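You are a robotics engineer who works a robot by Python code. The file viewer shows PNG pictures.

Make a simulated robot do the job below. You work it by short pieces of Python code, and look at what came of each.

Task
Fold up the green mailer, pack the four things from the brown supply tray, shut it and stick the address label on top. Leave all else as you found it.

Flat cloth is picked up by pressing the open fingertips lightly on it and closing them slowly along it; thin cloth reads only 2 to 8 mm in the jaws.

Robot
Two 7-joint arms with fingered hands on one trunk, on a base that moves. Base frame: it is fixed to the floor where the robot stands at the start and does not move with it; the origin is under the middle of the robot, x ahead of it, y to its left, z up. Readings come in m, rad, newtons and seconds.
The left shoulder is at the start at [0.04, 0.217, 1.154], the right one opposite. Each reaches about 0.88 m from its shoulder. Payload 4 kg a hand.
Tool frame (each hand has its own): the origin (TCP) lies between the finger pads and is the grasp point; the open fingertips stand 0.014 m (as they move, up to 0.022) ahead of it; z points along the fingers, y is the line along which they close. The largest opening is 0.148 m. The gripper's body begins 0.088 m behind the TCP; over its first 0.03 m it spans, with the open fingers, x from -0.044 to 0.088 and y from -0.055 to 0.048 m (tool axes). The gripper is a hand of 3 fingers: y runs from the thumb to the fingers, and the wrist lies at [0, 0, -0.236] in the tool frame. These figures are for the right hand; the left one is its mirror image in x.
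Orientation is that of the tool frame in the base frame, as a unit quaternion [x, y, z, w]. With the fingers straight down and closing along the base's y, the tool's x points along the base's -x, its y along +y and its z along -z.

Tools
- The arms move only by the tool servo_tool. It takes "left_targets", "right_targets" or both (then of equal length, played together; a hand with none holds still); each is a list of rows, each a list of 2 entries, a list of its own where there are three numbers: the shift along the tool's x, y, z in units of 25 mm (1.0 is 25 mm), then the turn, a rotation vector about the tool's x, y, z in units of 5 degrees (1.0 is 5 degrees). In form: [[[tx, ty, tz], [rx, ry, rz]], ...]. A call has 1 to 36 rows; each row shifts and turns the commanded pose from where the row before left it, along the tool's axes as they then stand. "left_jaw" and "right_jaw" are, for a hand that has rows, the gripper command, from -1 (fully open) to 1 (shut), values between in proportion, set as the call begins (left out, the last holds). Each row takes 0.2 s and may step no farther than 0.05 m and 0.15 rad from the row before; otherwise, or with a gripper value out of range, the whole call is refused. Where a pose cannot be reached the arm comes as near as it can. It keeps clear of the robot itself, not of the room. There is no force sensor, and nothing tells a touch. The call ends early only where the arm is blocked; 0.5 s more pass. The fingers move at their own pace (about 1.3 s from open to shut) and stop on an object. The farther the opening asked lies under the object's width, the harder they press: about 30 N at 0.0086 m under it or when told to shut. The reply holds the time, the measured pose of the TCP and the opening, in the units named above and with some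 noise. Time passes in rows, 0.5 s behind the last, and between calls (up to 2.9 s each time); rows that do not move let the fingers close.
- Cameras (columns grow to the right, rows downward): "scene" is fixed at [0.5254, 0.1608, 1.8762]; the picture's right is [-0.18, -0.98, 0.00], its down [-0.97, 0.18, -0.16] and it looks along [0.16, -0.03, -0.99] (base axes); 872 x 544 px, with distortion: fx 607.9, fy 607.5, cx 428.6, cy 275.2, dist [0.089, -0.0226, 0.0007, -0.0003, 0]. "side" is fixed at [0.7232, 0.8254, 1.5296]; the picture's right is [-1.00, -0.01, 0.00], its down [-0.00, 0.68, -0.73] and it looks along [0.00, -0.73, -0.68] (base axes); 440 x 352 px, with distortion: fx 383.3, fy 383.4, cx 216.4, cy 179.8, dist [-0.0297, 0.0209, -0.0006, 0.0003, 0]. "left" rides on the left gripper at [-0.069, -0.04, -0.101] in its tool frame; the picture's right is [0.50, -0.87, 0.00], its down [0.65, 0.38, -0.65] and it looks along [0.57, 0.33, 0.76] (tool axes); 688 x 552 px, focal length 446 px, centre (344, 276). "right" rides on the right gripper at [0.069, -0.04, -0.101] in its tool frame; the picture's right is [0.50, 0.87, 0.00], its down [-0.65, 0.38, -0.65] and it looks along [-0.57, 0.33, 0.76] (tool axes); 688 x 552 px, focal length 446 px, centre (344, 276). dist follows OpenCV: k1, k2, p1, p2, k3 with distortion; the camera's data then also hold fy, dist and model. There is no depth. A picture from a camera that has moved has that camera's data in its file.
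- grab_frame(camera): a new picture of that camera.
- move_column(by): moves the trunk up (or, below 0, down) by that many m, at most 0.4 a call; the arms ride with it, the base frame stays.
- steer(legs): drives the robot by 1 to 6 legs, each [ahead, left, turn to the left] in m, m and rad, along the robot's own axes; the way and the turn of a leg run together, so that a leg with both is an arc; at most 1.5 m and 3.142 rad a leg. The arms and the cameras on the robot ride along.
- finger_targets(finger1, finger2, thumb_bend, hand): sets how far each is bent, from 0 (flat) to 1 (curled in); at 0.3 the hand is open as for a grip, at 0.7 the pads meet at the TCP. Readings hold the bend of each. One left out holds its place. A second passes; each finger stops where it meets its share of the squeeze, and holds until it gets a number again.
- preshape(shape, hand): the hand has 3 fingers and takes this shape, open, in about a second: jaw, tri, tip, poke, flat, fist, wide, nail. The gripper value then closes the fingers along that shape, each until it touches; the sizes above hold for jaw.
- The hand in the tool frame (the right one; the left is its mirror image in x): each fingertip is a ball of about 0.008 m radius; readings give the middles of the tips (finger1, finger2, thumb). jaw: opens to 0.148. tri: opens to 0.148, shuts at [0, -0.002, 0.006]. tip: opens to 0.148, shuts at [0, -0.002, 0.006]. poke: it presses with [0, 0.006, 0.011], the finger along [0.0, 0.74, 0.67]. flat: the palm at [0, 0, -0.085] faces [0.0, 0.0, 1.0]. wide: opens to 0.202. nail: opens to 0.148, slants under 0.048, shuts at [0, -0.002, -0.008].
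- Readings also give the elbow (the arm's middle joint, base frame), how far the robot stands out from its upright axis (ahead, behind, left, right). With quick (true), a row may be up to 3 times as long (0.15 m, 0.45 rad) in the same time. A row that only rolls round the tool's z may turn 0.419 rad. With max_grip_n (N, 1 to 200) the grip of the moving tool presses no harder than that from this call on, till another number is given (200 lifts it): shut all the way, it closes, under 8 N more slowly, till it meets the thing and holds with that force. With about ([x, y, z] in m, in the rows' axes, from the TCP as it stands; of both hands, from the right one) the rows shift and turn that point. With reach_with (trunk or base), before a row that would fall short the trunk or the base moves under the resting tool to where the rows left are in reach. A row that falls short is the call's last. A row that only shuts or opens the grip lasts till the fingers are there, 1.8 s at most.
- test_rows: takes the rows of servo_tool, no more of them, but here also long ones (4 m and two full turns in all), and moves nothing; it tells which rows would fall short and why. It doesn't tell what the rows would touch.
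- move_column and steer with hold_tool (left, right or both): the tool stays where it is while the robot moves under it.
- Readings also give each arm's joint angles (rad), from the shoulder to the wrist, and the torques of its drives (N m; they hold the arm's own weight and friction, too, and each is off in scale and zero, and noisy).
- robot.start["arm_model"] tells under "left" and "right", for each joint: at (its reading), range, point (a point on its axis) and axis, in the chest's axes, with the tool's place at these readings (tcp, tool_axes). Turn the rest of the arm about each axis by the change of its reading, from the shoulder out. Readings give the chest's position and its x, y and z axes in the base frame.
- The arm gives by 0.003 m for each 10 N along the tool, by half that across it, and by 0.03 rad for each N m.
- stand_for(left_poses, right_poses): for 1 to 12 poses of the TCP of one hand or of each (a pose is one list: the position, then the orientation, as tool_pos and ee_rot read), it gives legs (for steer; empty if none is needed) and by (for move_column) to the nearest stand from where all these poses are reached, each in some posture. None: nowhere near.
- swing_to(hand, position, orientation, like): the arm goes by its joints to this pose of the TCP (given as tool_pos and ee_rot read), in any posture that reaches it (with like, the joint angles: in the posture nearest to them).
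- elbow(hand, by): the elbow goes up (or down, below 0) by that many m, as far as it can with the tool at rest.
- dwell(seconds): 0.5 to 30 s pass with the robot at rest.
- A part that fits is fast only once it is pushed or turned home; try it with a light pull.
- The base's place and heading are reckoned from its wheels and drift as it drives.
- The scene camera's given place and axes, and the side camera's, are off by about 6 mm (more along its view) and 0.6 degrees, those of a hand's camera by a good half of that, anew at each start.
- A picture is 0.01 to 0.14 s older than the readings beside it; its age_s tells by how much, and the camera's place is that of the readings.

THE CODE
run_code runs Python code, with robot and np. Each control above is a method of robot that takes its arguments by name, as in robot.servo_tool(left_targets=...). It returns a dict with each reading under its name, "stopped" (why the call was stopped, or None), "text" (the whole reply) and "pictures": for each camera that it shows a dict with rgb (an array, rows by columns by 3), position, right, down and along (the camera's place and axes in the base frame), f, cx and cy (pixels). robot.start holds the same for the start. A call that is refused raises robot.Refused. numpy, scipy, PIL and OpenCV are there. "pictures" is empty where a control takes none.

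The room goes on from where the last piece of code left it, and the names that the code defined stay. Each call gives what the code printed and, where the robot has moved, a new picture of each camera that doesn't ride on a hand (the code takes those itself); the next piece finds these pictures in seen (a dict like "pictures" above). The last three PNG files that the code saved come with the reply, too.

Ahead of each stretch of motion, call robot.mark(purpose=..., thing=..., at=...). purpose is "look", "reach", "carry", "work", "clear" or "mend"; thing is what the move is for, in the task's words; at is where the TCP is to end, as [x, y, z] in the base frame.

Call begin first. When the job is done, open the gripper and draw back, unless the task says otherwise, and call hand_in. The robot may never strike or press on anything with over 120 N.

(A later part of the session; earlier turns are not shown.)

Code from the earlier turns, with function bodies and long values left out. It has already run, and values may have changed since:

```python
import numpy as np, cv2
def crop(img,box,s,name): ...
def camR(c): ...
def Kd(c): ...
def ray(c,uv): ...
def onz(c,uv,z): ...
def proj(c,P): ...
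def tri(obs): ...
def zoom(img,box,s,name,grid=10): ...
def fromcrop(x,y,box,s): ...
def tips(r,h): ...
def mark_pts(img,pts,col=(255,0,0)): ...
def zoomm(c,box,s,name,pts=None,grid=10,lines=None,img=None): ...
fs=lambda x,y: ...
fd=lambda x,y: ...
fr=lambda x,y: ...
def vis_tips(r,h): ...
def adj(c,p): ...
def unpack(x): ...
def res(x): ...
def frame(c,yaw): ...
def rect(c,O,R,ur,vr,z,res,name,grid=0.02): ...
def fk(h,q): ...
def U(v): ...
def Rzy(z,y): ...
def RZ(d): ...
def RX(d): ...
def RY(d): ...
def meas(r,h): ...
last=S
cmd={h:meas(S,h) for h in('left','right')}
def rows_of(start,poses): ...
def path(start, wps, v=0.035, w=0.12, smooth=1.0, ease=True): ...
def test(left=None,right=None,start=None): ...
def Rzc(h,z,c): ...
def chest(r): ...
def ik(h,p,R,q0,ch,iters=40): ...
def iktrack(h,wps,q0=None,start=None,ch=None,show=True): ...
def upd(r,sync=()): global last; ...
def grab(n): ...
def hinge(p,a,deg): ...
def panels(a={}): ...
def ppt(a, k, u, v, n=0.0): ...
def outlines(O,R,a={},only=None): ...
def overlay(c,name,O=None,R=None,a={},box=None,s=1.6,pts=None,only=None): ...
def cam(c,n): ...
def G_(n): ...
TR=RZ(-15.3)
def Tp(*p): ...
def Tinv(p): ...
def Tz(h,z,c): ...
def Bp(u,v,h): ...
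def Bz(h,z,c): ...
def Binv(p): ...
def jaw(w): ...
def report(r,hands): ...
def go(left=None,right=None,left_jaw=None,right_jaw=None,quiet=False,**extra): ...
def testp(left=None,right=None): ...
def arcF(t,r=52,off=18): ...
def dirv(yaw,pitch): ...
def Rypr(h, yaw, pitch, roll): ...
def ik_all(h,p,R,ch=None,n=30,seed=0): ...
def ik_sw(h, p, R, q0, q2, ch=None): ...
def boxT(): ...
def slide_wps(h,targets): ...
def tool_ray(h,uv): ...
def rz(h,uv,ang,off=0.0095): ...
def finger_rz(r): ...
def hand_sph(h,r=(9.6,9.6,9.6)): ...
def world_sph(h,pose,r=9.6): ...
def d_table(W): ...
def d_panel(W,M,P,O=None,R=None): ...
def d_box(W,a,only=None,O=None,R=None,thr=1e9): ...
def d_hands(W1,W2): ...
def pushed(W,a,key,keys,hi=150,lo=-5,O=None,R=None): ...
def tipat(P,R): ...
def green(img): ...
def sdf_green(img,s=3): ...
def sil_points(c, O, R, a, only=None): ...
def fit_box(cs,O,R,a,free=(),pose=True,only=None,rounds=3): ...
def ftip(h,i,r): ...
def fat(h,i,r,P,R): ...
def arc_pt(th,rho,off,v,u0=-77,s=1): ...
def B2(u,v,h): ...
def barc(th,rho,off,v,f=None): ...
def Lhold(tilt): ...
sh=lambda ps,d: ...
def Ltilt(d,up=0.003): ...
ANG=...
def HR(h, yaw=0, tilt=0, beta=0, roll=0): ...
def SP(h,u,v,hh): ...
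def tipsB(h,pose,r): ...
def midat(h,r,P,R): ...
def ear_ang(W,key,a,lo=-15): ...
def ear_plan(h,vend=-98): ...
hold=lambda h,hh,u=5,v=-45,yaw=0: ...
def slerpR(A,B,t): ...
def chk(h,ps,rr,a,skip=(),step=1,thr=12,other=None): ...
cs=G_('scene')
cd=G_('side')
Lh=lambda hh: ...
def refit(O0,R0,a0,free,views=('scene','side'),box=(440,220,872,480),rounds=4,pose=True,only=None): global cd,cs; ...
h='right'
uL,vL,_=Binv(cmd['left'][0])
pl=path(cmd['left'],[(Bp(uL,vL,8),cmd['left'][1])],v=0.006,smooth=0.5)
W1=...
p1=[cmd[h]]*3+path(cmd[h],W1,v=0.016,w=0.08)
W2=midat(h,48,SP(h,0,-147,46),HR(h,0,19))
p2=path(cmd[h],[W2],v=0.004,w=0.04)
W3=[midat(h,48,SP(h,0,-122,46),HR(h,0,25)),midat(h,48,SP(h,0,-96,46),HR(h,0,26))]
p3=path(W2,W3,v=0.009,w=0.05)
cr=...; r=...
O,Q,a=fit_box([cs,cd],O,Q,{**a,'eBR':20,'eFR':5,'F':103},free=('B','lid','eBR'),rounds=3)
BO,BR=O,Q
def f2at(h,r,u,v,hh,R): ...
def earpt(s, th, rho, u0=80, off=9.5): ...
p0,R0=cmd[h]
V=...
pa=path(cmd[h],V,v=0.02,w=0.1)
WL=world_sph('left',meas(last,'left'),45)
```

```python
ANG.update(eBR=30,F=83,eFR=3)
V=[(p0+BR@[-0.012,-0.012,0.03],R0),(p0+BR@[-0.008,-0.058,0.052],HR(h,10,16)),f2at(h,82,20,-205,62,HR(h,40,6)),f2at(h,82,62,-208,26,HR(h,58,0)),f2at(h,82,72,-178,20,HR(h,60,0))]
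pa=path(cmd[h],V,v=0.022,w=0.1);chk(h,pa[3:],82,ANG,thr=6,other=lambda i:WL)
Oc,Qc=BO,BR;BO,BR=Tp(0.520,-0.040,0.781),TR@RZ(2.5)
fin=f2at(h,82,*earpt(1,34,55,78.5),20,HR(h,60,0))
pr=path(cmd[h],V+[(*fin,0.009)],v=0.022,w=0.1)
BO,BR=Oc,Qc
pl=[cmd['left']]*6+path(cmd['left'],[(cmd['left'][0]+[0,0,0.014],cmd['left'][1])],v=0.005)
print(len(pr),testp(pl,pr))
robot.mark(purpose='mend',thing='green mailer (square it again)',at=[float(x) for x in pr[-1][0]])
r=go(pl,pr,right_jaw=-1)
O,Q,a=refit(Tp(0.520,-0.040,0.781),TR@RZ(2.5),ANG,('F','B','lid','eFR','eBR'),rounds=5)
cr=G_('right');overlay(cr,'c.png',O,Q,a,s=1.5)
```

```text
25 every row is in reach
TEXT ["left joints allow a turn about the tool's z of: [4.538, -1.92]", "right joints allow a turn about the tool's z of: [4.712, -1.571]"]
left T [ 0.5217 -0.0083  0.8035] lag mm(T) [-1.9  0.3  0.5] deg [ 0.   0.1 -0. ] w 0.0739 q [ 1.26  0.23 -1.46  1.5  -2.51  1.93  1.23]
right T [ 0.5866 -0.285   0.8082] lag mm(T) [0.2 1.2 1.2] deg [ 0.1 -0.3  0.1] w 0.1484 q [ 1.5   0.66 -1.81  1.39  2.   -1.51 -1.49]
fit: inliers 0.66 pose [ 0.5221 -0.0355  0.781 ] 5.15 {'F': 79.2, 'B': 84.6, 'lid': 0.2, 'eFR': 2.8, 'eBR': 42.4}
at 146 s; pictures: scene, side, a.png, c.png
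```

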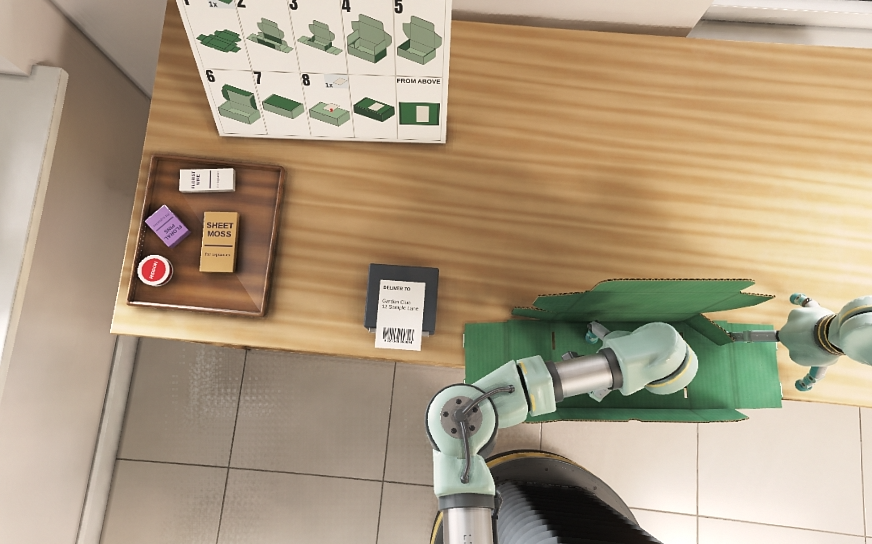

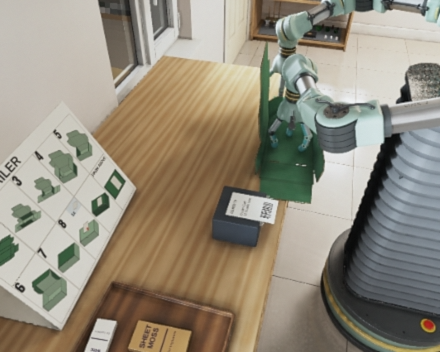

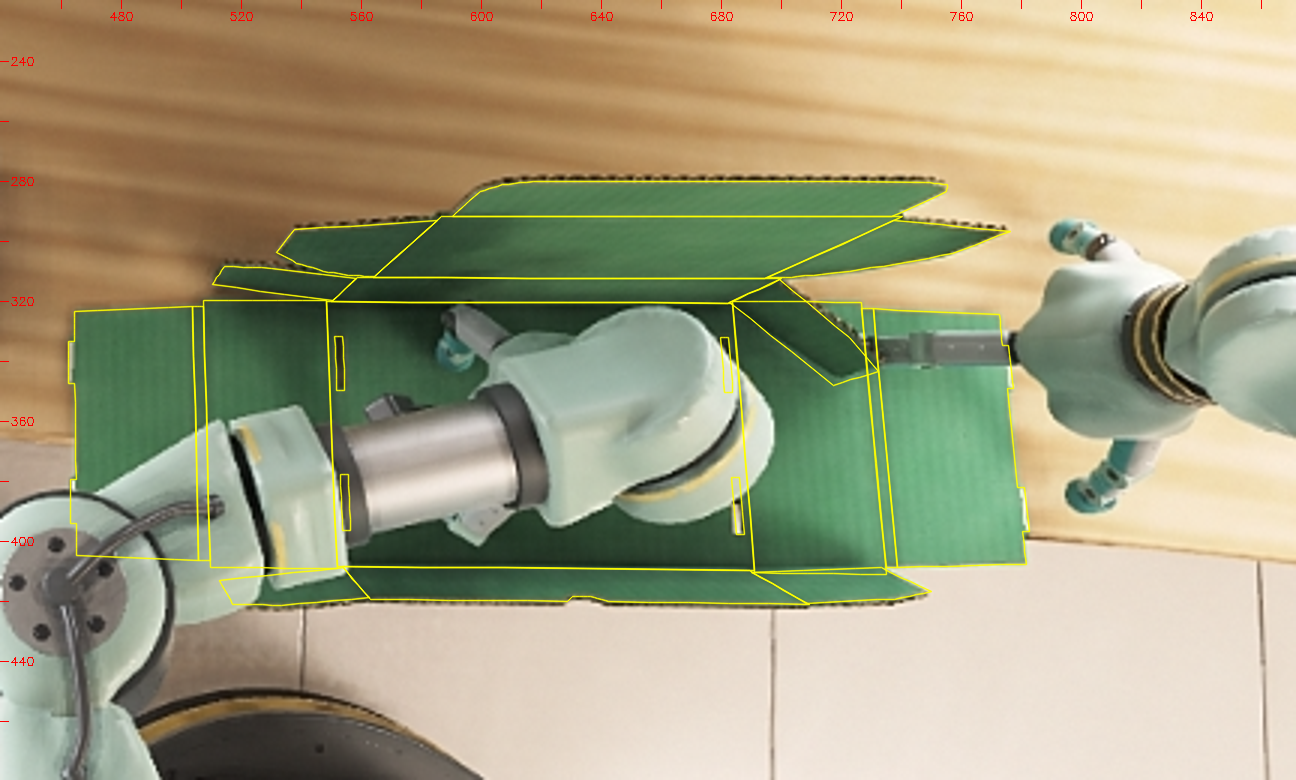

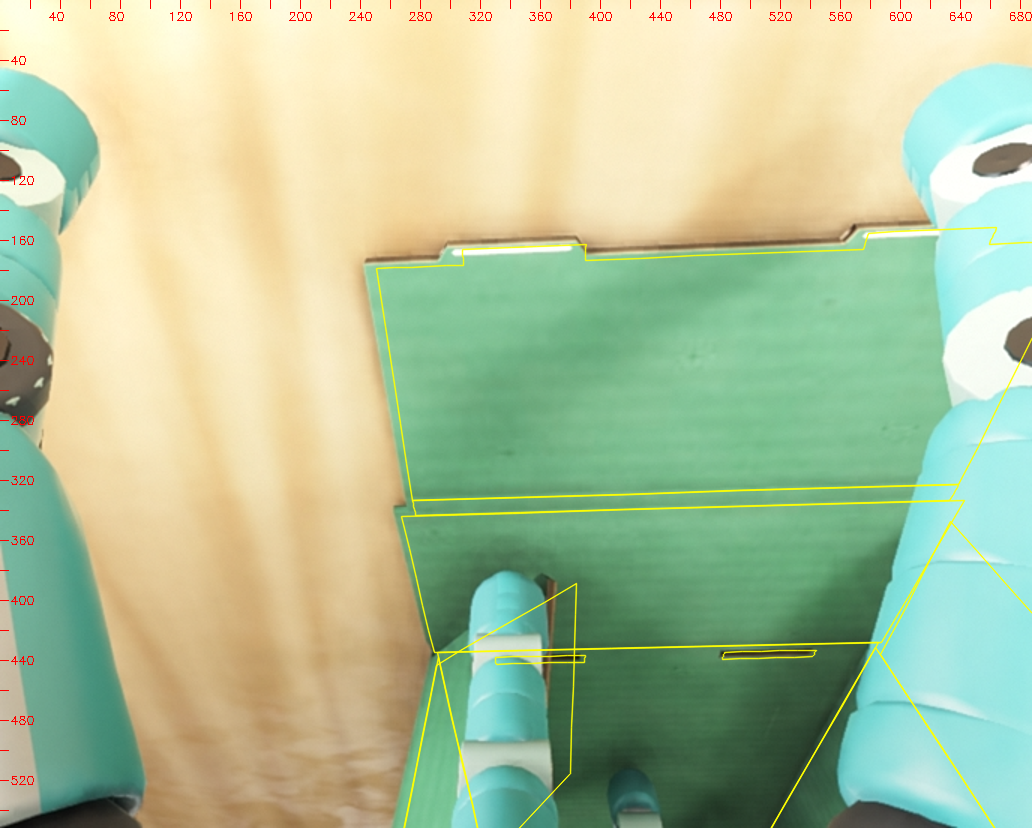

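```python
BO,BR=O,Q;ANG.update(a)
pl=path(cmd['left'],[(Bp(4,46,21),HR('left',60),0.012),(Bp(4,47,7.5),HR('left',60),0.007)],smooth=0.5)
def ear_arc(h,s,spec,yaw=lambda t:60,beta=lambda t:0):
    return [f2at(h,82,*earpt(s,t,rho,u0),hh,HR(h,yaw(t),0,beta(t))) for t,rho,hh,u0 in spec]
AB=ear_arc(h,1,[(50,55,22,78),(70,54,25,79),(90,52,28,81),(110,51,30,83),(130,50,30,85)],yaw=lambda t:60-max(0,t-70)*0.25)
pr=[cmd[h]]*5+path(cmd[h],AB,v=0.012,w=0.06)
pr+=[pr[-1]]*2
WL=world_sph('left',(Bp(4,47,16),HR('left',60)),45)
chk(h,pr,82,{**ANG,'B':76},skip=('eBR',),thr=6,other=lambda i:WL)
for ps in AB: print(tipsB(h,ps,82)[1],ear_ang(world_sph(h,ps,82),'eBR',{**ANG,'B':76}))
print(len(pl),len(pr),testp(pl,pr))
robot.mark(purpose='work',thing='green mailer (back right ear)',at=[float(x) for x in pr[-1][0]])
r=go(pl,pr)
print(np.round(Binv(tips(r,h))).tolist())
O,Q,a=refit(BO,BR,{**ANG,'eBR':125,'B':74},('F','B','lid'),rounds=4)
cr=G_('right');overlay(cr,'c.png',O,Q,a,s=1.5);cl=G_('left');overlay(cl,'b.png',O,Q,a,s=1.5)
```

```text
[  42. -159.   22.] (53.0, 'f2d')
[  32. -143.   25.] (72.0, 'f2d')
[  29. -126.   28.] (91.0, 'f2d')
[  32. -107.   30.] (111.0, 'f2d')
[ 41. -91.  30.] (132.0, 'f2d')
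5 16 every row is in reach
TEXT ["left joints allow a turn about the tool's z of: [4.538, -1.92]", "right joints allow a turn about the tool's z of: [4.363, -2.094]"]
left T [0.5217 0.0105 0.7972] lag mm(T) [-0.1 -1.1  8.7] deg [-0.3  0.1 -0.3] w 0.0737 q [ 1.23  0.27 -1.46  1.52 -2.51  1.91  1.23]
right T [ 0.5569 -0.2022  0.8165] lag mm(T) [ 0.2  1.2 -0.5] deg [ 0.1 -0.1 -0.2] w 0.1484 q [ 1.55  0.55 -1.89  1.54  1.99 -1.47 -1.02]
[[-59.0, -190.0, 29.0], [41.0, -89.0, 29.0], [77.0, -228.0, 29.0]]
fit: inliers 0.68 pose [ 0.5221 -0.0351  0.781 ] 5.12 {'F': 79.2, 'B': 74.0, 'lid': 0.8}
at 151 s; pictures: scene, side, a.png, c.png, b.png
```

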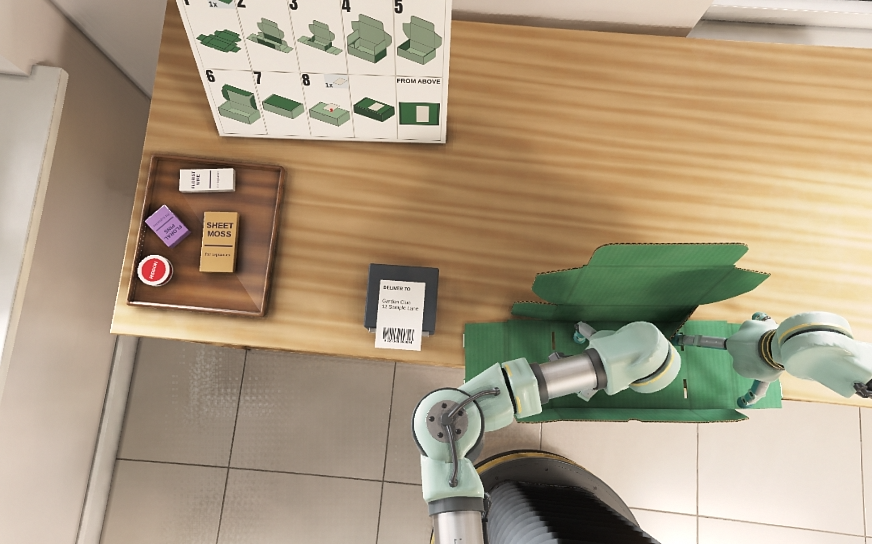

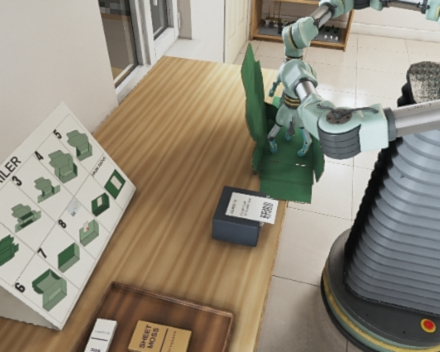

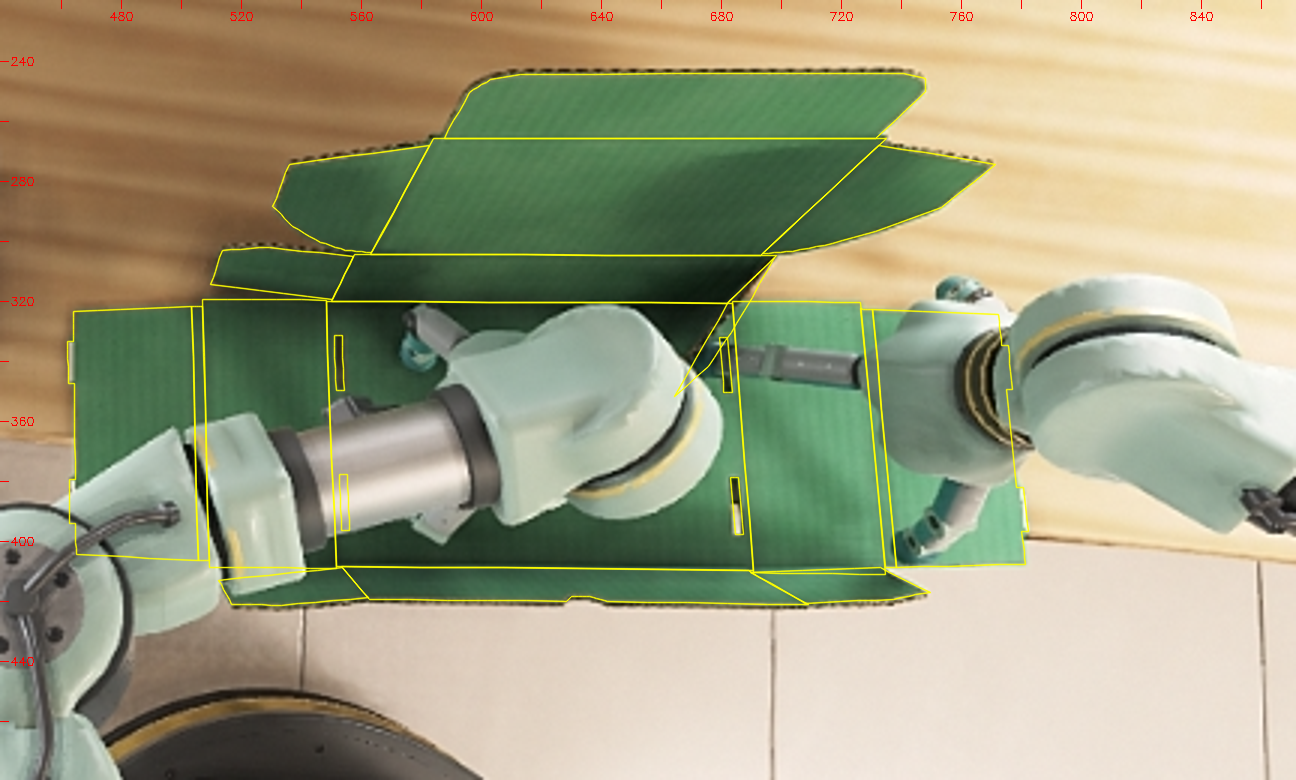

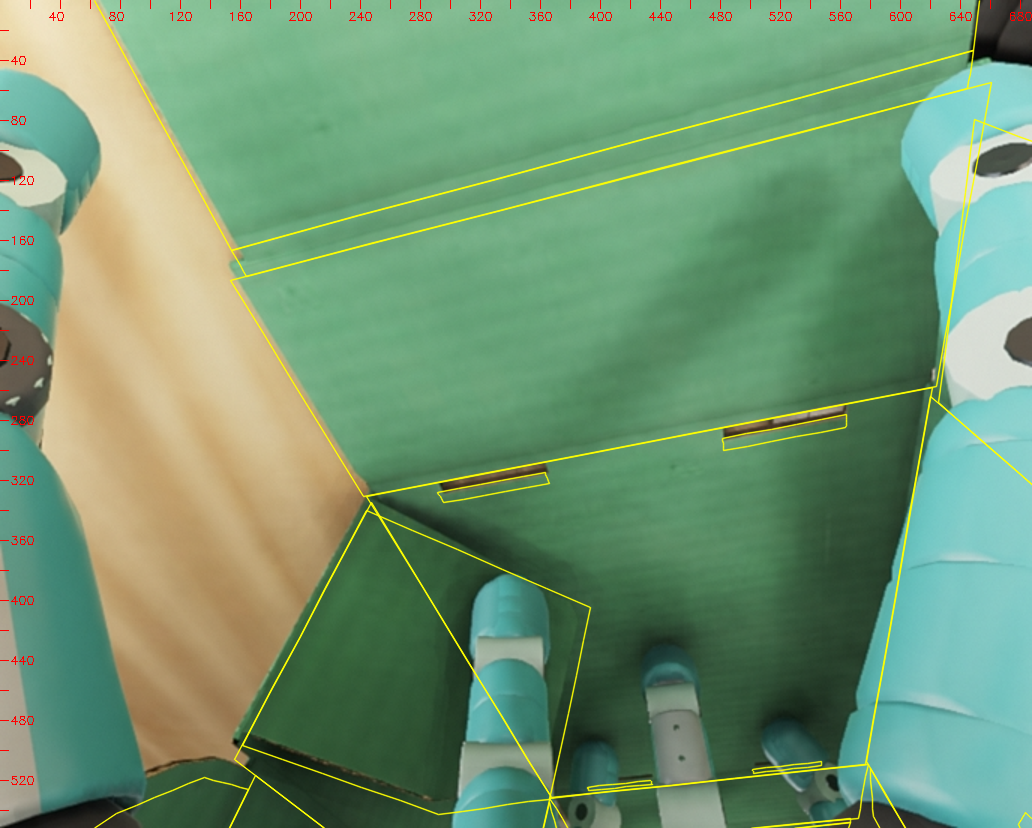

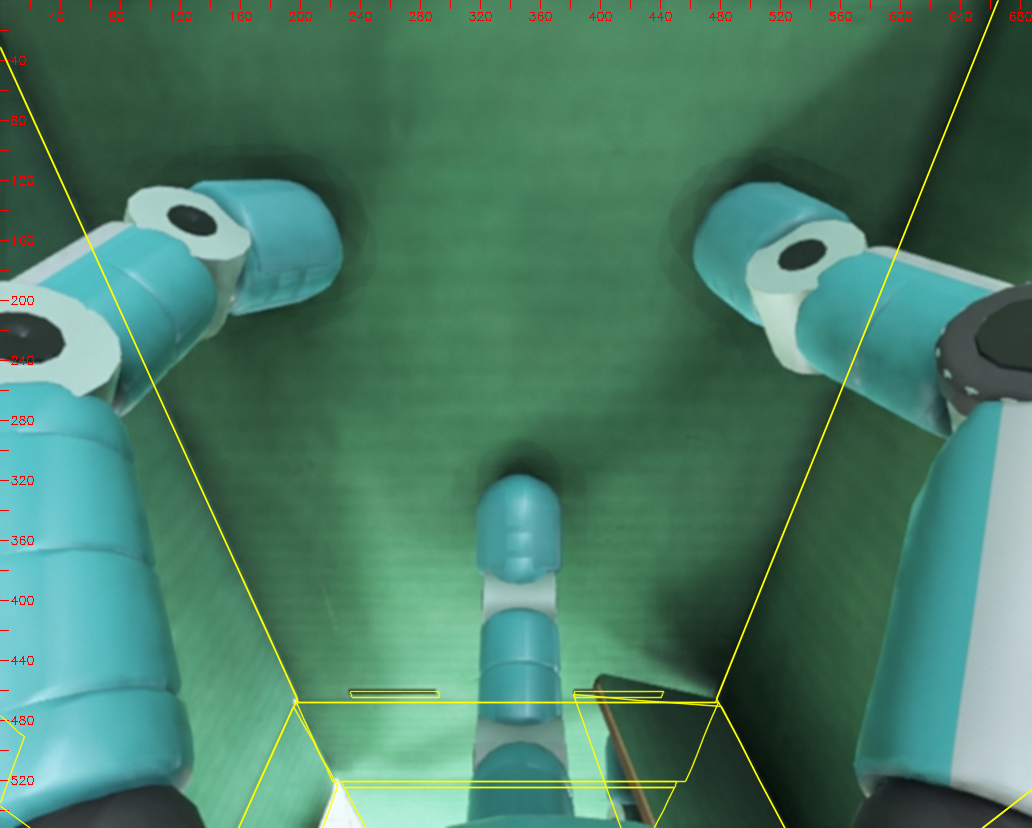

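```python
BO,BR=O,Q;ANG.update(B=79,eBR=68)
TW=[f2at(h,82,22,-135,29,HR(h,56)),f2at(h,82,-5,-180,26,HR(h,58)),f2at(h,82,-60,-212,22,HR(h,52,0,4)),f2at(h,82,-100,-208,20,HR(h,47,0,8)),f2at(h,82,-102,-178,20,HR(h,45,0,8))]
AF=ear_arc(h,-1,[(5,58,20,81),(25,57,20,79),(50,55,22,78),(70,54,25,79),(90,52,28,81),(110,51,30,83),(130,50,30,85)],yaw=lambda t:45+t*0.2,beta=lambda t:max(0,8-t*0.15))
pt=path(cmd[h],TW,v=0.022,w=0.1)
chk(h,pt,82,ANG,thr=8,other=lambda i:WL)
pr=path(cmd[h],TW+[(*x,0.012) for x in AF],v=0.022,w=0.1)
pr+=[pr[-1]]*3
chk(h,pr[len(pt):],82,{**ANG,'F':76},skip=('eFR',),thr=6,other=lambda i:WL)
for ps in AF: print(tipsB(h,ps,82)[1],ear_ang(world_sph(h,ps,82),'eFR',ANG))
print(len(pr),testp(right=pr))
robot.mark(purpose='work',thing='green mailer (front right ear)',at=[float(x) for x in pr[-1][0]])
r=go(right=pr)
print(np.round(Binv(tips(r,h))).tolist())
O,Q,a=refit(BO,BR,{**ANG,'eFR':130,'F':74},('F','B','lid'),rounds=4)
cr=G_('right');overlay(cr,'c.png',O,Q,a,s=1.5);cl=G_('left');overlay(cl,'b.png',O,Q,a,s=1.5)
```

```text
1 [  17. -201.   35.] {'eBR': (-2.0, 'f2m')}  
2 [  13. -221.   35.] {'eBR': (-10.0, 'f2d')}  
3 [   4. -240.   33.] {'eBR': (4.1, 'f2d')}  
9 [ -99. -290.   19.] {} (5.6, 'thd') 
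10 [-116. -285.   16.] {} (3.0, 'thd') 
11 [-122. -267.   16.] {} (3.4, 'thd') 
12 [-123. -257.   16.] {} (4.7, 'thd') 
0 [-101. -254.   18.] {} (4.1, 'thd') 
1 [ -90. -253.   19.] {} (5.7, 'thd') 
[ -85. -175.   20.] (6.0, 'f2d')
[ -64. -172.   20.] (27.0, 'f2d')
[ -42. -159.   22.] (53.0, 'f2d')
[ -32. -143.   25.] (72.0, 'f2d')
[ -29. -126.   28.] (91.0, 'f2d')
[ -32. -107.   30.] (112.0, 'f2d')
[-41. -91.  30.] (133.0, 'f2d')
29 every row is in reach
TEXT ["right joints allow a turn about the tool's z of: [4.538, -1.745]"]
right T [ 0.5108 -0.2084  0.8167] lag mm(T) [-1.8 -0.1 -0.3] deg [ 0.5  0.2 -0.2] w 0.1484 q [ 1.52  0.65 -1.83  1.75  1.92 -1.52 -1.33]
[[-88.0, -225.0, 29.0], [-42.0, -91.0, 30.0], [51.0, -199.0, 29.0]]
fit: inliers 0.66 pose [ 0.5218 -0.035   0.781 ] 5.11 {'F': 71.3, 'B': 73.9, 'lid': 0.9}
at 157 s; pictures: scene, side, a.png, c.png, b.png
```

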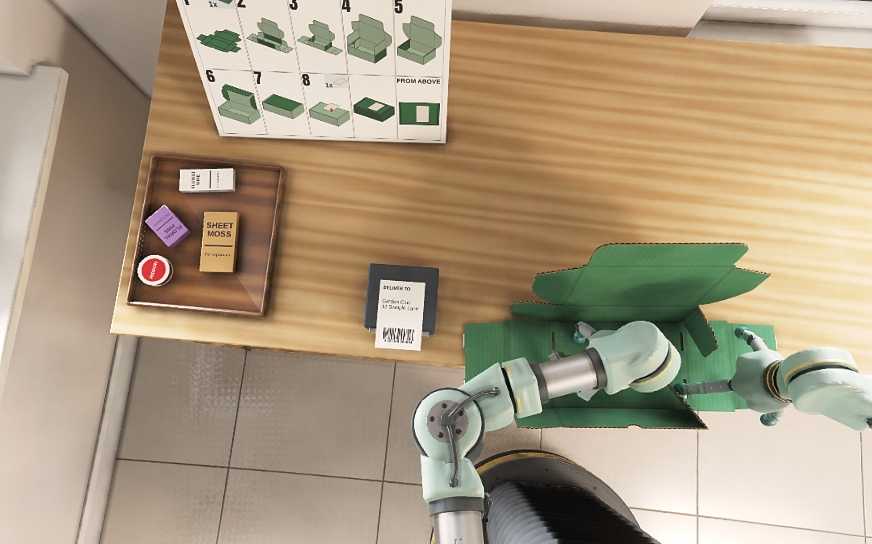

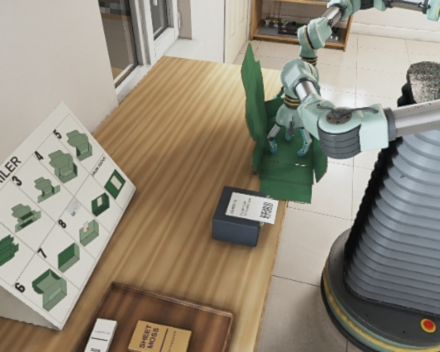

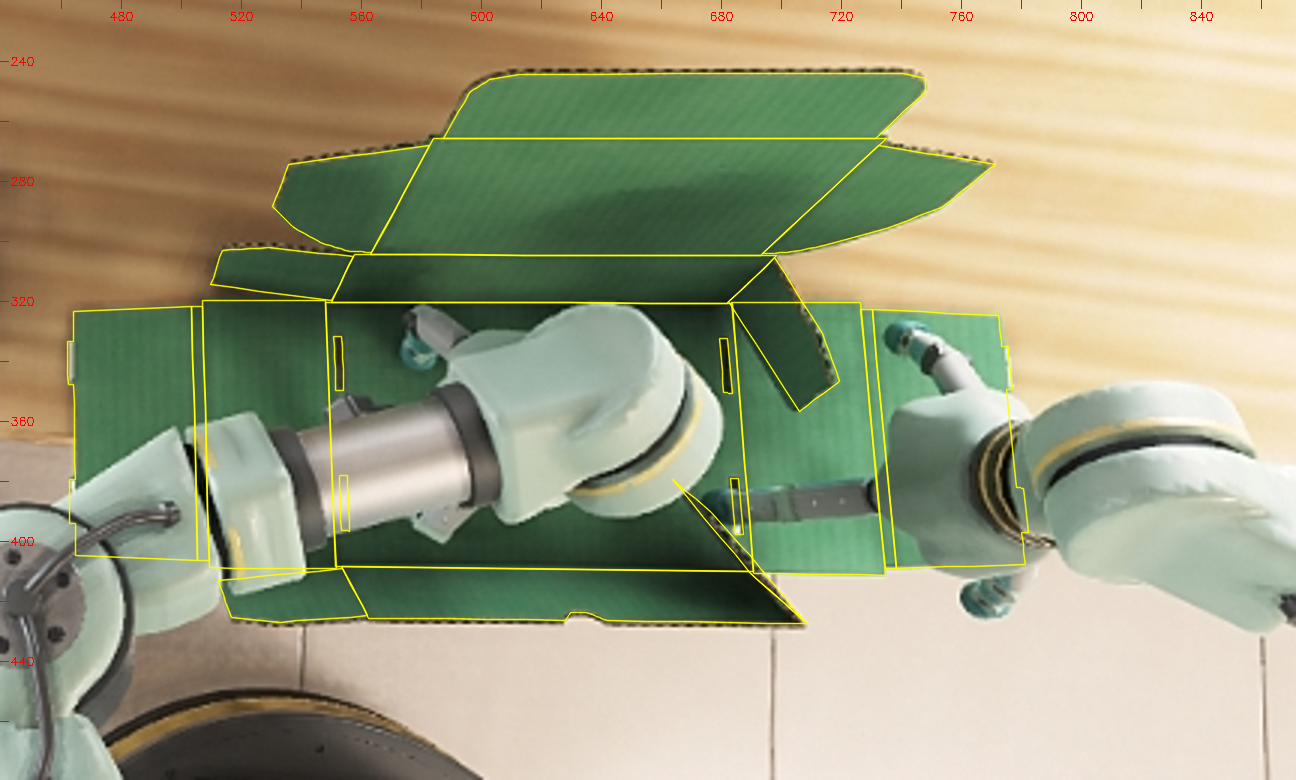

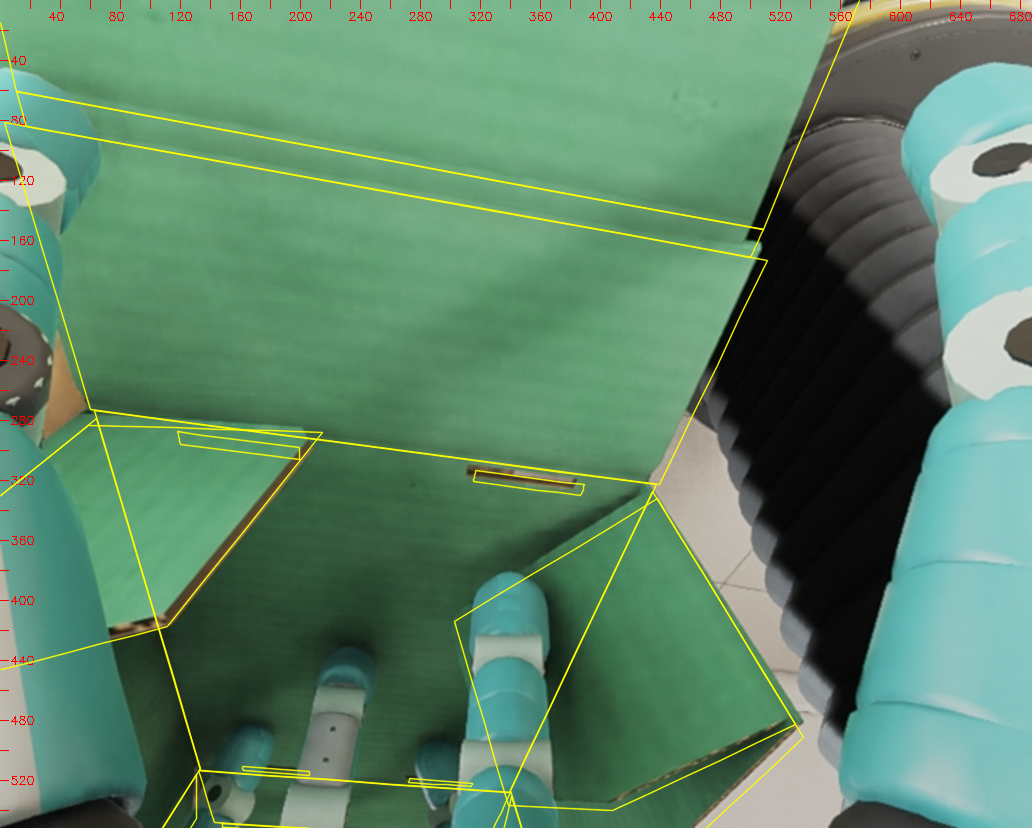

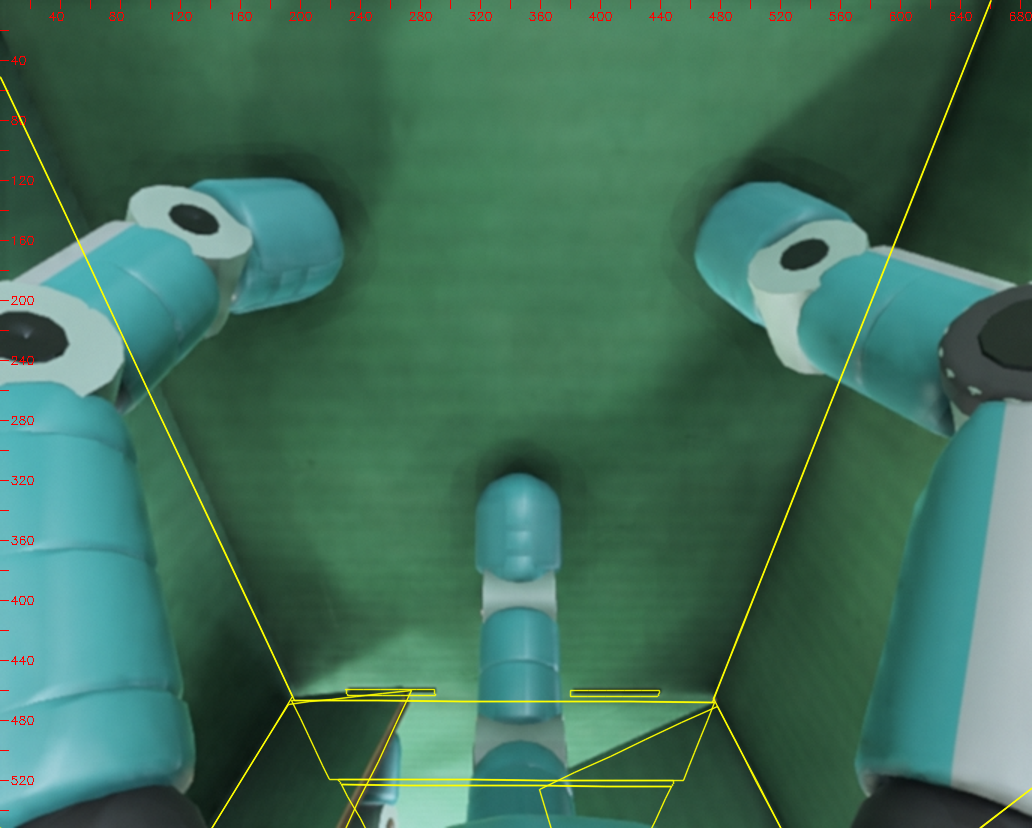

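```python
BO,BR=O,Q;ANG.update(F=71.5,B=73.9,lid=0.9,eFR=69,eBR=68)
RR=(82,82,10)
def F2(u,v,hh,yaw=0,tilt=0,beta=0,hand='right'): return f2at(hand,82,u,v,hh,HR(hand,yaw,tilt,beta))
def sidept(phi,rho,off=9.5):
    t=np.radians(phi);return -119-rho*np.cos(t)-off*np.sin(t),-1.3+rho*np.sin(t)-off*np.cos(t)
T0=[F2(-24,-135,30,64),F2(-22,-180,32,52,0,6),F2(-75,-196,32,30,0,30),F2(-112,-186,8,14,0,58),F2(-102,-177,-16,8,0,77),F2(-60,-176,-15,6,0,80)]
RISE=[(0,6,0,80),(15,10,0,76),(30,15,0,69),(45,18,3,59),(60,18,9,46),(75,13,15,32),(87,6,19,20)]
T1=[F2(-59+max(0,p-45)*0.5,*sidept(p,57),y,t,b) for p,y,t,b in RISE]
pt=path(cmd[h],T0,v=0.025,w=0.12)
chk(h,pt,RR,ANG,thr=8,other=lambda i:WL)
for (p,*_),ps in zip(RISE,T1):
    W=world_sph(h,ps,RR);a_={**ANG,'SR':p,'F':68,'B':70,'eFR':max(69,p),'eBR':max(68,p)}
    print(p,tipsB(h,ps,RR).tolist(),d_box(W,a_,thr=10),d_table(W),pushed(W,a_,'SR',['SR','rR','iR'],hi=110))
q=iktrack(h,T0+T1)
print(len(pt),testp(right=path(cmd[h],T0+T1,v=0.025,w=0.12)))
```

```text
1 [ -20. -208.   36.] {'eFR': (-6.3, 'f2m')}  
2 [ -23. -232.   34.] {'eFR': (-2.7, 'f2d')}  
5 [ -61. -262.   20.] {'iR': (4.2, 'thd')} (7.2, 'thd') 
6 [ -77. -263.   14.] {'iR': (-1.7, 'thd')}  
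7 [ -93. -263.    8.] {'iR': (3.7, 'thd')}  
17 [ -86. -219.  -84.] {'SR': (1.9, 'f2d')}  
18 [ -74. -219.  -84.] {'SR': (1.6, 'f2d')} (5.8, 'f2d') 
0 [[-84.0, -179.0, -151.0], [-59.0, -176.0, -11.0], [-66.0, -228.0, -81.0]] {'SR': (-2.6, 'f2d'), 'rR': (5.5, 'f2d')} (4.8, 'f2d') (3.0, 'SR', 'f2d')
15 [[-93.0, -182.0, -134.0], [-59.0, -177.0, 4.0], [-67.0, -230.0, -65.0]] {'SR': (-2.7, 'f2d'), 'rR': (4.3, 'f2d'), 'iR': (9.8, 'f2d')} (6.7, 'f2d') (18.0, 'SR', 'f2d')
30 [[-108.0, -186.0, -114.0], [-59.0, -173.0, 19.0], [-70.0, -229.0, -47.0]] {'SR': (-2.7, 'f2d'), 'rR': (2.6, 'f2d'), 'iR': (7.7, 'f2d')} (11.1, 'thd') (33.0, 'SR', 'f2d')
45 [[-131.0, -183.0, -89.0], [-59.0, -166.0, 32.0], [-79.0, -223.0, -31.0]] {'SR': (-2.7, 'f2d'), 'rR': (1.0, 'f2d'), 'iR': (5.7, 'f2d')} (20.3, 'thd') (48.0, 'SR', 'f2d')
60 [[-150.0, -171.0, -58.0], [-51.0, -156.0, 43.0], [-85.0, -211.0, -15.0]] {'SR': (-2.6, 'f2d'), 'rR': (0.9, 'f2d'), 'iR': (3.3, 'f2m')} (27.7, 'thd') (63.0, 'SR', 'f2d')
75 [[-166.0, -151.0, -21.0], [-44.0, -143.0, 51.0], [-94.0, -195.0, 2.0]] {'eFR': (0.8, 'f2d'), 'SR': (-2.5, 'f2d'), 'rR': (2.7, 'f2d'), 'iR': (5.2, 'f2d')} (37.9, 'thd') (78.0, 'SR', 'f2d')
87 [[-172.0, -130.0, 9.0], [-38.0, -131.0, 55.0], [-100.0, -179.0, 16.0]] {'eFR': (0.5, 'f2d'), 'SR': (-2.4, 'f2d'), 'rR': (4.5, 'f2d'), 'iR': (7.4, 'f2d')} (48.1, 'f2d') (90.0, 'SR', 'f2d')
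right [ 1.51  0.71 -1.83  1.68  1.94 -1.52 -1.35] err 0.000 elbow [ 0.22 -0.53  1.13] wrist [ 0.44 -0.38  1.05]
right [ 1.47  0.89 -1.8   1.75  1.86 -1.39 -1.29] err 0.000 elbow [ 0.16 -0.57  1.13] wrist [ 0.4  -0.44  1.05]
right [ 1.14  1.26 -1.72  2.19  1.05 -0.86 -0.77] err 0.000 elbow [ 0.02 -0.61  1.1 ] wrist [ 0.23 -0.45  0.99]
right [ 0.35  1.18 -1.42  2.19 -0.44 -0.91  0.37] err 0.000 elbow [-0.04 -0.58  1.01] wrist [ 0.11 -0.39  0.86]
right [ 0.15  0.93 -1.31  1.85 -1.01 -1.07  0.83] err 0.000 elbow [-0.04 -0.52  0.92] wrist [ 0.11 -0.36  0.75]
right [ 0.21  0.85 -1.28  1.75 -1.01 -1.05  0.84] err 0.000 elbow [-0.01 -0.51  0.9 ] wrist [ 0.15 -0.36  0.74]
right [ 0.22  0.86 -1.28  1.76 -1.   -1.05  0.83] err 0.000 elbow [-0.01 -0.51  0.91] wrist [ 0.15 -0.36  0.74]
right [ 0.27  0.95 -1.31  1.87 -0.91 -0.95  0.73] err 0.000 elbow [-0.01 -0.53  0.93] wrist [ 0.15 -0.37  0.77]
right [ 0.37  1.05 -1.36  2.   -0.71 -0.82  0.53] err 0.000 elbow [-0.01 -0.56  0.97] wrist [ 0.16 -0.39  0.82]
right [ 0.55  1.14 -1.46  2.14 -0.29 -0.75  0.25] err 0.000 elbow [ 0.   -0.58  1.01] wrist [ 0.17 -0.4   0.87]
right [ 0.86  1.17 -1.62  2.23  0.32 -0.77 -0.03] err 0.000 elbow [ 0.03 -0.59  1.05] wrist [ 0.2  -0.4   0.93]
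right [ 1.12  1.12 -1.72  2.25  0.89 -0.91 -0.14] err 0.000 elbow [ 0.07 -0.59  1.08] wrist [ 0.24 -0.4   0.98]
right [ 1.28  1.05 -1.75  2.22  1.27 -1.02 -0.12] err 0.000 elbow [ 0.1  -0.59  1.09] wrist [ 0.28 -0.39  1.01]
19 every row is in reach
at 157 s; pictures: scene, side
```

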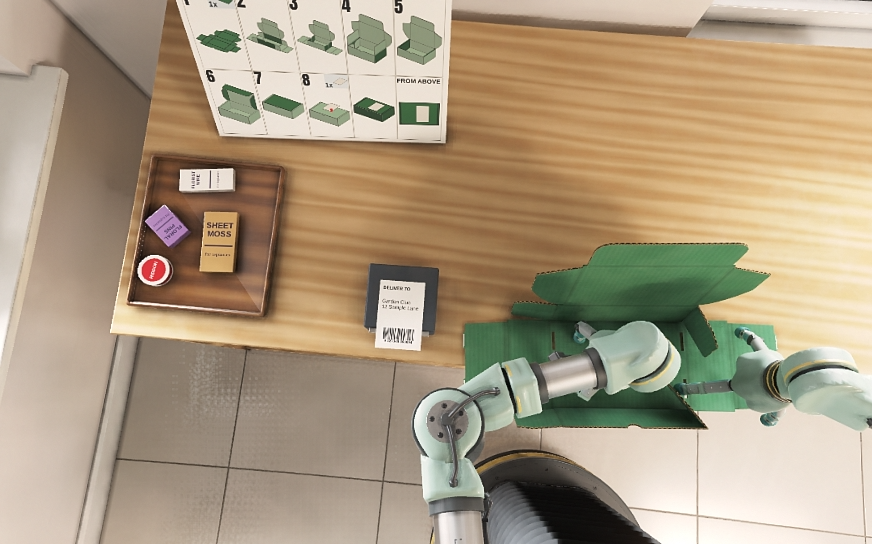

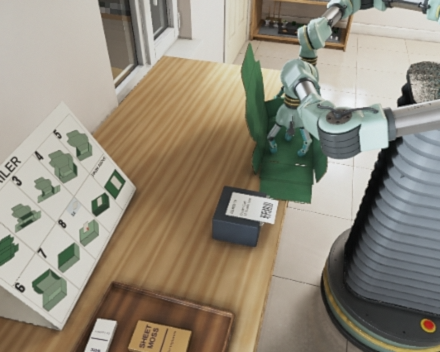

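```python
aU={**ANG,'SR':88,'eFR':89,'eBR':89,'F':70,'B':70}
def show(ps,a_,rr=RR,thr=9,hand='right',other=None):
    W=world_sph(hand,ps,rr);print(tipsB(hand,ps,rr).astype(int).tolist(),d_box(W,a_,thr=thr),d_table(W)[0],d_hands(W,other or WL)[0])
print('nudge')
for tilt in (20,26):
  for ps,B in [(F2(60,-131,48,2,tilt,4),70),(F2(106,-132,38,1,tilt,0),70),(F2(110,-122,36,4,tilt,-2),70),(F2(106,-113,34,7,tilt,-3),70),(F2(97,-113,34,7,tilt,-3),78),(F2(88,-113,34,7,tilt,-3),88)]:
    show(ps,{**aU,'B':B})
print('fold')
aF={**aU,'B':85,'SR':90,'F':90,'eFR':90,'eBR':90}
def inpt(psi,rho,off=9.5):
    t=np.radians(psi);return -119+6.5*np.sin(t/2)+rho*np.sin(t)-off*np.cos(t),72.2+6.5*np.cos(t/2)+rho*np.cos(t)+off*np.sin(t)
for psi,rho,y,t,b in [(0,28,-8,12,26),(30,28,-8,12,27),(60,28,-7,14,25),(90,28,-6,14,20),(120,33,-6,8,15)]:
    ps=F2(45,*inpt(psi,rho),y,t,b);print(psi,end=' ');show(ps,{**aF,'rR':psi/2,'iR':psi/2})
```

```text
nudge
[[-82, -133, 39], [60, -131, 48], [-9, -180, 26]] {'F': (7.4, 'f1d'), 'eFR': (4.5, 'f1d'), 'eBR': (2.5, 'f2d'), 'SR': (-1.7, 'f2d'), 'rR': (8.1, 'f2d')} 18.1 108
[[-36, -134, 38], [106, -132, 38], [36, -181, 21]] {'eFR': (5.7, 'f1d'), 'SR': (2.2, 'f1d')} 12.7 106
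[[-31, -134, 41], [110, -122, 36], [43, -176, 21]] {'B': (6.6, 'f2d'), 'eFR': (4.7, 'f1d'), 'eBR': (6.6, 'f2d'), 'wR': (2.1, 'f2m'), 'SR': (1.3, 'f1d')} 13.1 104
[[-34, -133, 41], [106, -113, 34], [42, -170, 20]] {'B': (-1.3, 'f2d'), 'eFR': (4.1, 'f1d'), 'eBR': (-1.0, 'f2d'), 'wR': (-0.7, 'f2m'), 'SR': (0.5, 'f1d')} 12.2 104
[[-43, -133, 41], [97, -113, 34], [33, -170, 20]] {'B': (-1.9, 'f2d'), 'eFR': (4.2, 'f1d'), 'eBR': (-1.6, 'f2d'), 'wR': (-1.1, 'f2m'), 'SR': (0.5, 'f1d')} 12.2 107
[[-52, -133, 41], [88, -113, 34], [24, -170, 20]] {'B': (-2.1, 'f2d'), 'eFR': (4.4, 'f1d'), 'eBR': (-1.3, 'f2d'), 'wR': (-2.5, 'f2p'), 'SR': (-2.2, 'f2m'), 'rR': (3.3, 'f2m'), 'iR': (5.3, 'f2m')} 12.2 110
[[-82, -132, 39], [60, -131, 48], [-9, -177, 21]] {'F': (6.6, 'f1d'), 'eFR': (3.5, 'f1d'), 'eBR': (2.5, 'f2d'), 'SR': (-1.7, 'f2d')} 13.3 108
[[-36, -134, 38], [106, -132, 38], [36, -179, 16]] {'eFR': (5.6, 'f1d'), 'SR': (2.2, 'f1d')} 7.8 106
[[-31, -134, 40], [110, -122, 36], [42, -174, 16]] {'B': (7.4, 'f2d'), 'eFR': (5.2, 'f1d'), 'eBR': (7.7, 'f2d'), 'wR': (6.2, 'f2m'), 'SR': (1.7, 'f1d')} 8.0 104
[[-34, -134, 41], [106, -113, 34], [41, -169, 15]] {'B': (0.1, 'f2d'), 'eFR': (4.7, 'f1d'), 'eBR': (0.4, 'f2d'), 'wR': (2.7, 'f2m'), 'SR': (1.2, 'f1d')} 7.1 105
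[[-43, -134, 41], [97, -113, 34], [32, -169, 15]] {'B': (-1.0, 'f2d'), 'eFR': (4.9, 'f1d'), 'eBR': (-0.4, 'f2d'), 'wR': (3.3, 'f2m'), 'SR': (1.2, 'f1d')} 7.1 108
[[-52, -134, 41], [88, -113, 34], [23, -169, 15]] {'B': (-1.8, 'f2d'), 'eFR': (5.0, 'f1d'), 'eBR': (-0.8, 'f2d'), 'wR': (3.6, 'f2p'), 'SR': (-1.1, 'f2d'), 'rR': (6.8, 'f2m')} 7.1 110
fold
0 [[-80, -98, 46], [45, -128, 107], [-24, -163, 66]] {'F': (-8.2, 'f1d'), 'eFR': (3.6, 'f1m'), 'SR': (4.7, 'f1m'), 'rR': (7.3, 'f1m'), 'iR': (-2.2, 'f2d')} 54.7 98
30 [[-78, -81, 44], [45, -112, 107], [-24, -146, 65]] {'F': (-9.4, 'f1d'), 'iR': (-2.1, 'f2d')} 53.9 86
60 [[-81, -66, 42], [45, -96, 100], [-24, -130, 59]] {'F': (-6.8, 'f1d'), 'eFR': (3.9, 'thd'), 'SR': (0.9, 'thd'), 'rR': (8.6, 'thd'), 'iR': (-2.0, 'f2d')} 50.9 78
90 [[-87, -61, 39], [45, -86, 86], [-26, -123, 50]] {'F': (-1.2, 'f1d'), 'eFR': (-3.6, 'thd'), 'SR': (-6.6, 'thd'), 'iR': (-1.8, 'f2d')} 42.7 65
120 [[-91, -61, 31], [45, -80, 67], [-28, -121, 42]] {'F': (3.2, 'f1d'), 'eFR': (-5.8, 'thd'), 'SR': (-8.8, 'thd'), 'iR': (-1.7, 'f2d')} 34.3 56
at 157 s; pictures: none, as the robot has not moved
```

```python
T0=[F2(-22,-135,31,64),F2(-20,-180,38,52,0,5),F2(-75,-196,46,32,-4,28),F2(-118,-186,18,15,-2,56),F2(-104,-177,-17,8,0,77),F2(-63,-176,-16,6,0,80)]
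T1=[F2(-62+max(0,p-15)*0.33,*sidept(p,57),y,t,b) for p,y,t,b in RISE]
pt=path(cmd[h],T0,v=0.025,w=0.11)
chk(h,pt,RR,ANG,thr=7,other=lambda i:WL)
pr=path(cmd[h],T0[:-1]+[(*T0[-1],0.018)]+[(*x,0.012) for x in T1],v=0.025,w=0.11)
print(len(pt),len(pr),testp(right=pr))
for ps in pr[len(pt)-2::2]:
    W=world_sph(h,ps,RR);print(tipsB(h,ps,RR)[1],d_table(W),pushed(W,ANG,'SR',['SR','rR','iR'],hi=110))
```

```text
1 [ -18. -208.   37.] {'eFR': (-4.9, 'f2m')}  
2 [ -21. -231.   37.] {'eFR': (-4.2, 'f2d')}  
18 [ -89. -219.  -85.] {'SR': (2.9, 'f2d')}  
19 [ -77. -219.  -85.] {'SR': (2.6, 'f2d')}  
20 33 every row is in reach
[ -89. -177.  -17.] (34.2, 'f2d') None
[ -62. -176.  -11.] (8.1, 'f2d') (3.0, 'SR', 'f2d')
[ -60. -175.   10.] (10.2, 'thd') (24.0, 'SR', 'f2d')
[ -54. -169.   27.] (11.7, 'thd') (42.0, 'SR', 'f2d')
[ -49. -160.   39.] (19.0, 'thd') (57.0, 'SR', 'f2d')
[ -45. -151.   47.] (28.4, 'thd') (69.0, 'SR', 'f2d')
[ -41. -140.   53.] (39.3, 'thd') (81.0, 'SR', 'f2d')
[ -38. -131.   55.] (48.1, 'f2d') (90.0, 'SR', 'f2d')
at 157 s; pictures: scene, side
```

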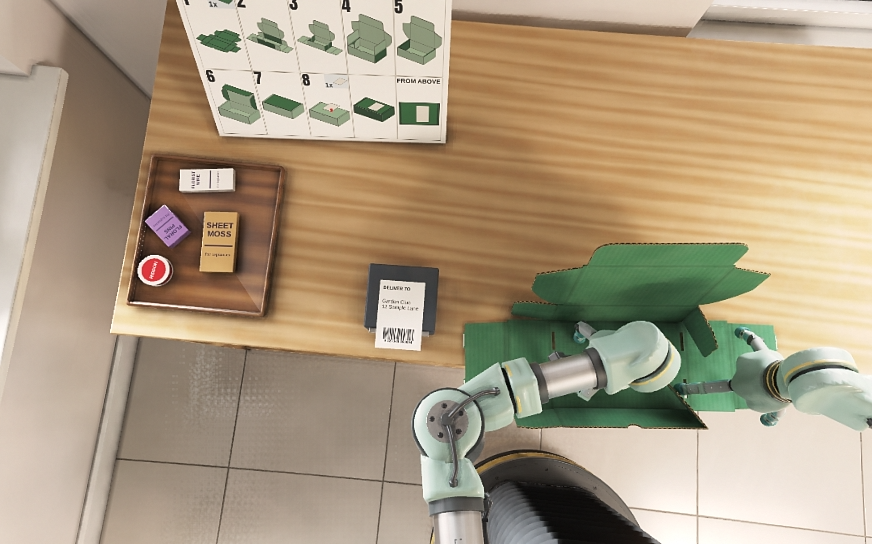

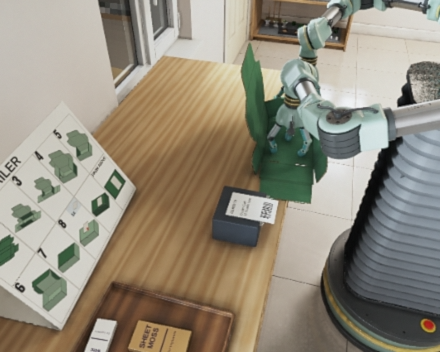

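```python
pt=path(cmd[h],T0[:-1]+[(*T0[-1],0.018)],v=0.025,w=0.11)
pr=path(T0[-1],T1,v=0.014,w=0.1)
robot.mark(purpose='reach',thing='green mailer (right side wall)',at=[float(x) for x in pt[-1][0]])
r=upd(robot.finger_targets(thumb_bend=0.69,hand='right'))
r=go(right=pt);print(np.round(Binv(tips(r,h))).tolist())
cr=G_('right');overlay(cr,'b.png',a=ANG,s=1.3)
tp=Binv(tips(r,h))[1]
if not r['stopped'] and -68<tp[0]<-57 and tp[2]<-11:
    robot.mark(purpose='work',thing='green mailer (right side wall)',at=[float(x) for x in pr[-1][0]])
    r=go(right=pr);print(np.round(Binv(tips(r,h))).tolist())
    O,Q,a=refit(BO,BR,{**aU,'SR':87},('F','B','lid','SR'),rounds=4)
    cr=G_('right');overlay(cr,'c.png',O,Q,a,s=1.5)
```

```text
TEXT ["right joints allow a turn about the tool's z of: [2.269, -4.538]"]
right T [ 0.4645 -0.2582  0.6956] lag mm(T) [-0.2  1.5 -0.5] deg [0.2 0.1 0. ] w 0.0731 q [ 0.29  0.87 -1.42  1.76 -0.95 -1.15  0.9 ]
[[-88.0, -177.0, -156.0], [-64.0, -174.0, -15.0], [-70.0, -226.0, -87.0]]
TEXT ["right joints allow a turn about the tool's z of: [3.142, -3.316]"]
right T [ 0.4323 -0.2159  0.8046] lag mm(T) [-1.9 -1.2 -0.5] deg [ 0.3 -0.2 -0.2] w 0.0731 q [ 1.4   1.05 -1.91  2.24  1.22 -0.94 -0.07]
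[[-174.0, -131.0, 8.0], [-41.0, -134.0, 54.0], [-103.0, -179.0, 15.0]]
fit: inliers 0.67 pose [ 0.5236 -0.0349  0.781 ] 6.13 {'F': 71.7, 'B': 70.8, 'lid': 1.2, 'SR': 85.3}
at 167 s; pictures: scene, side, b.png, a.png, c.png
```

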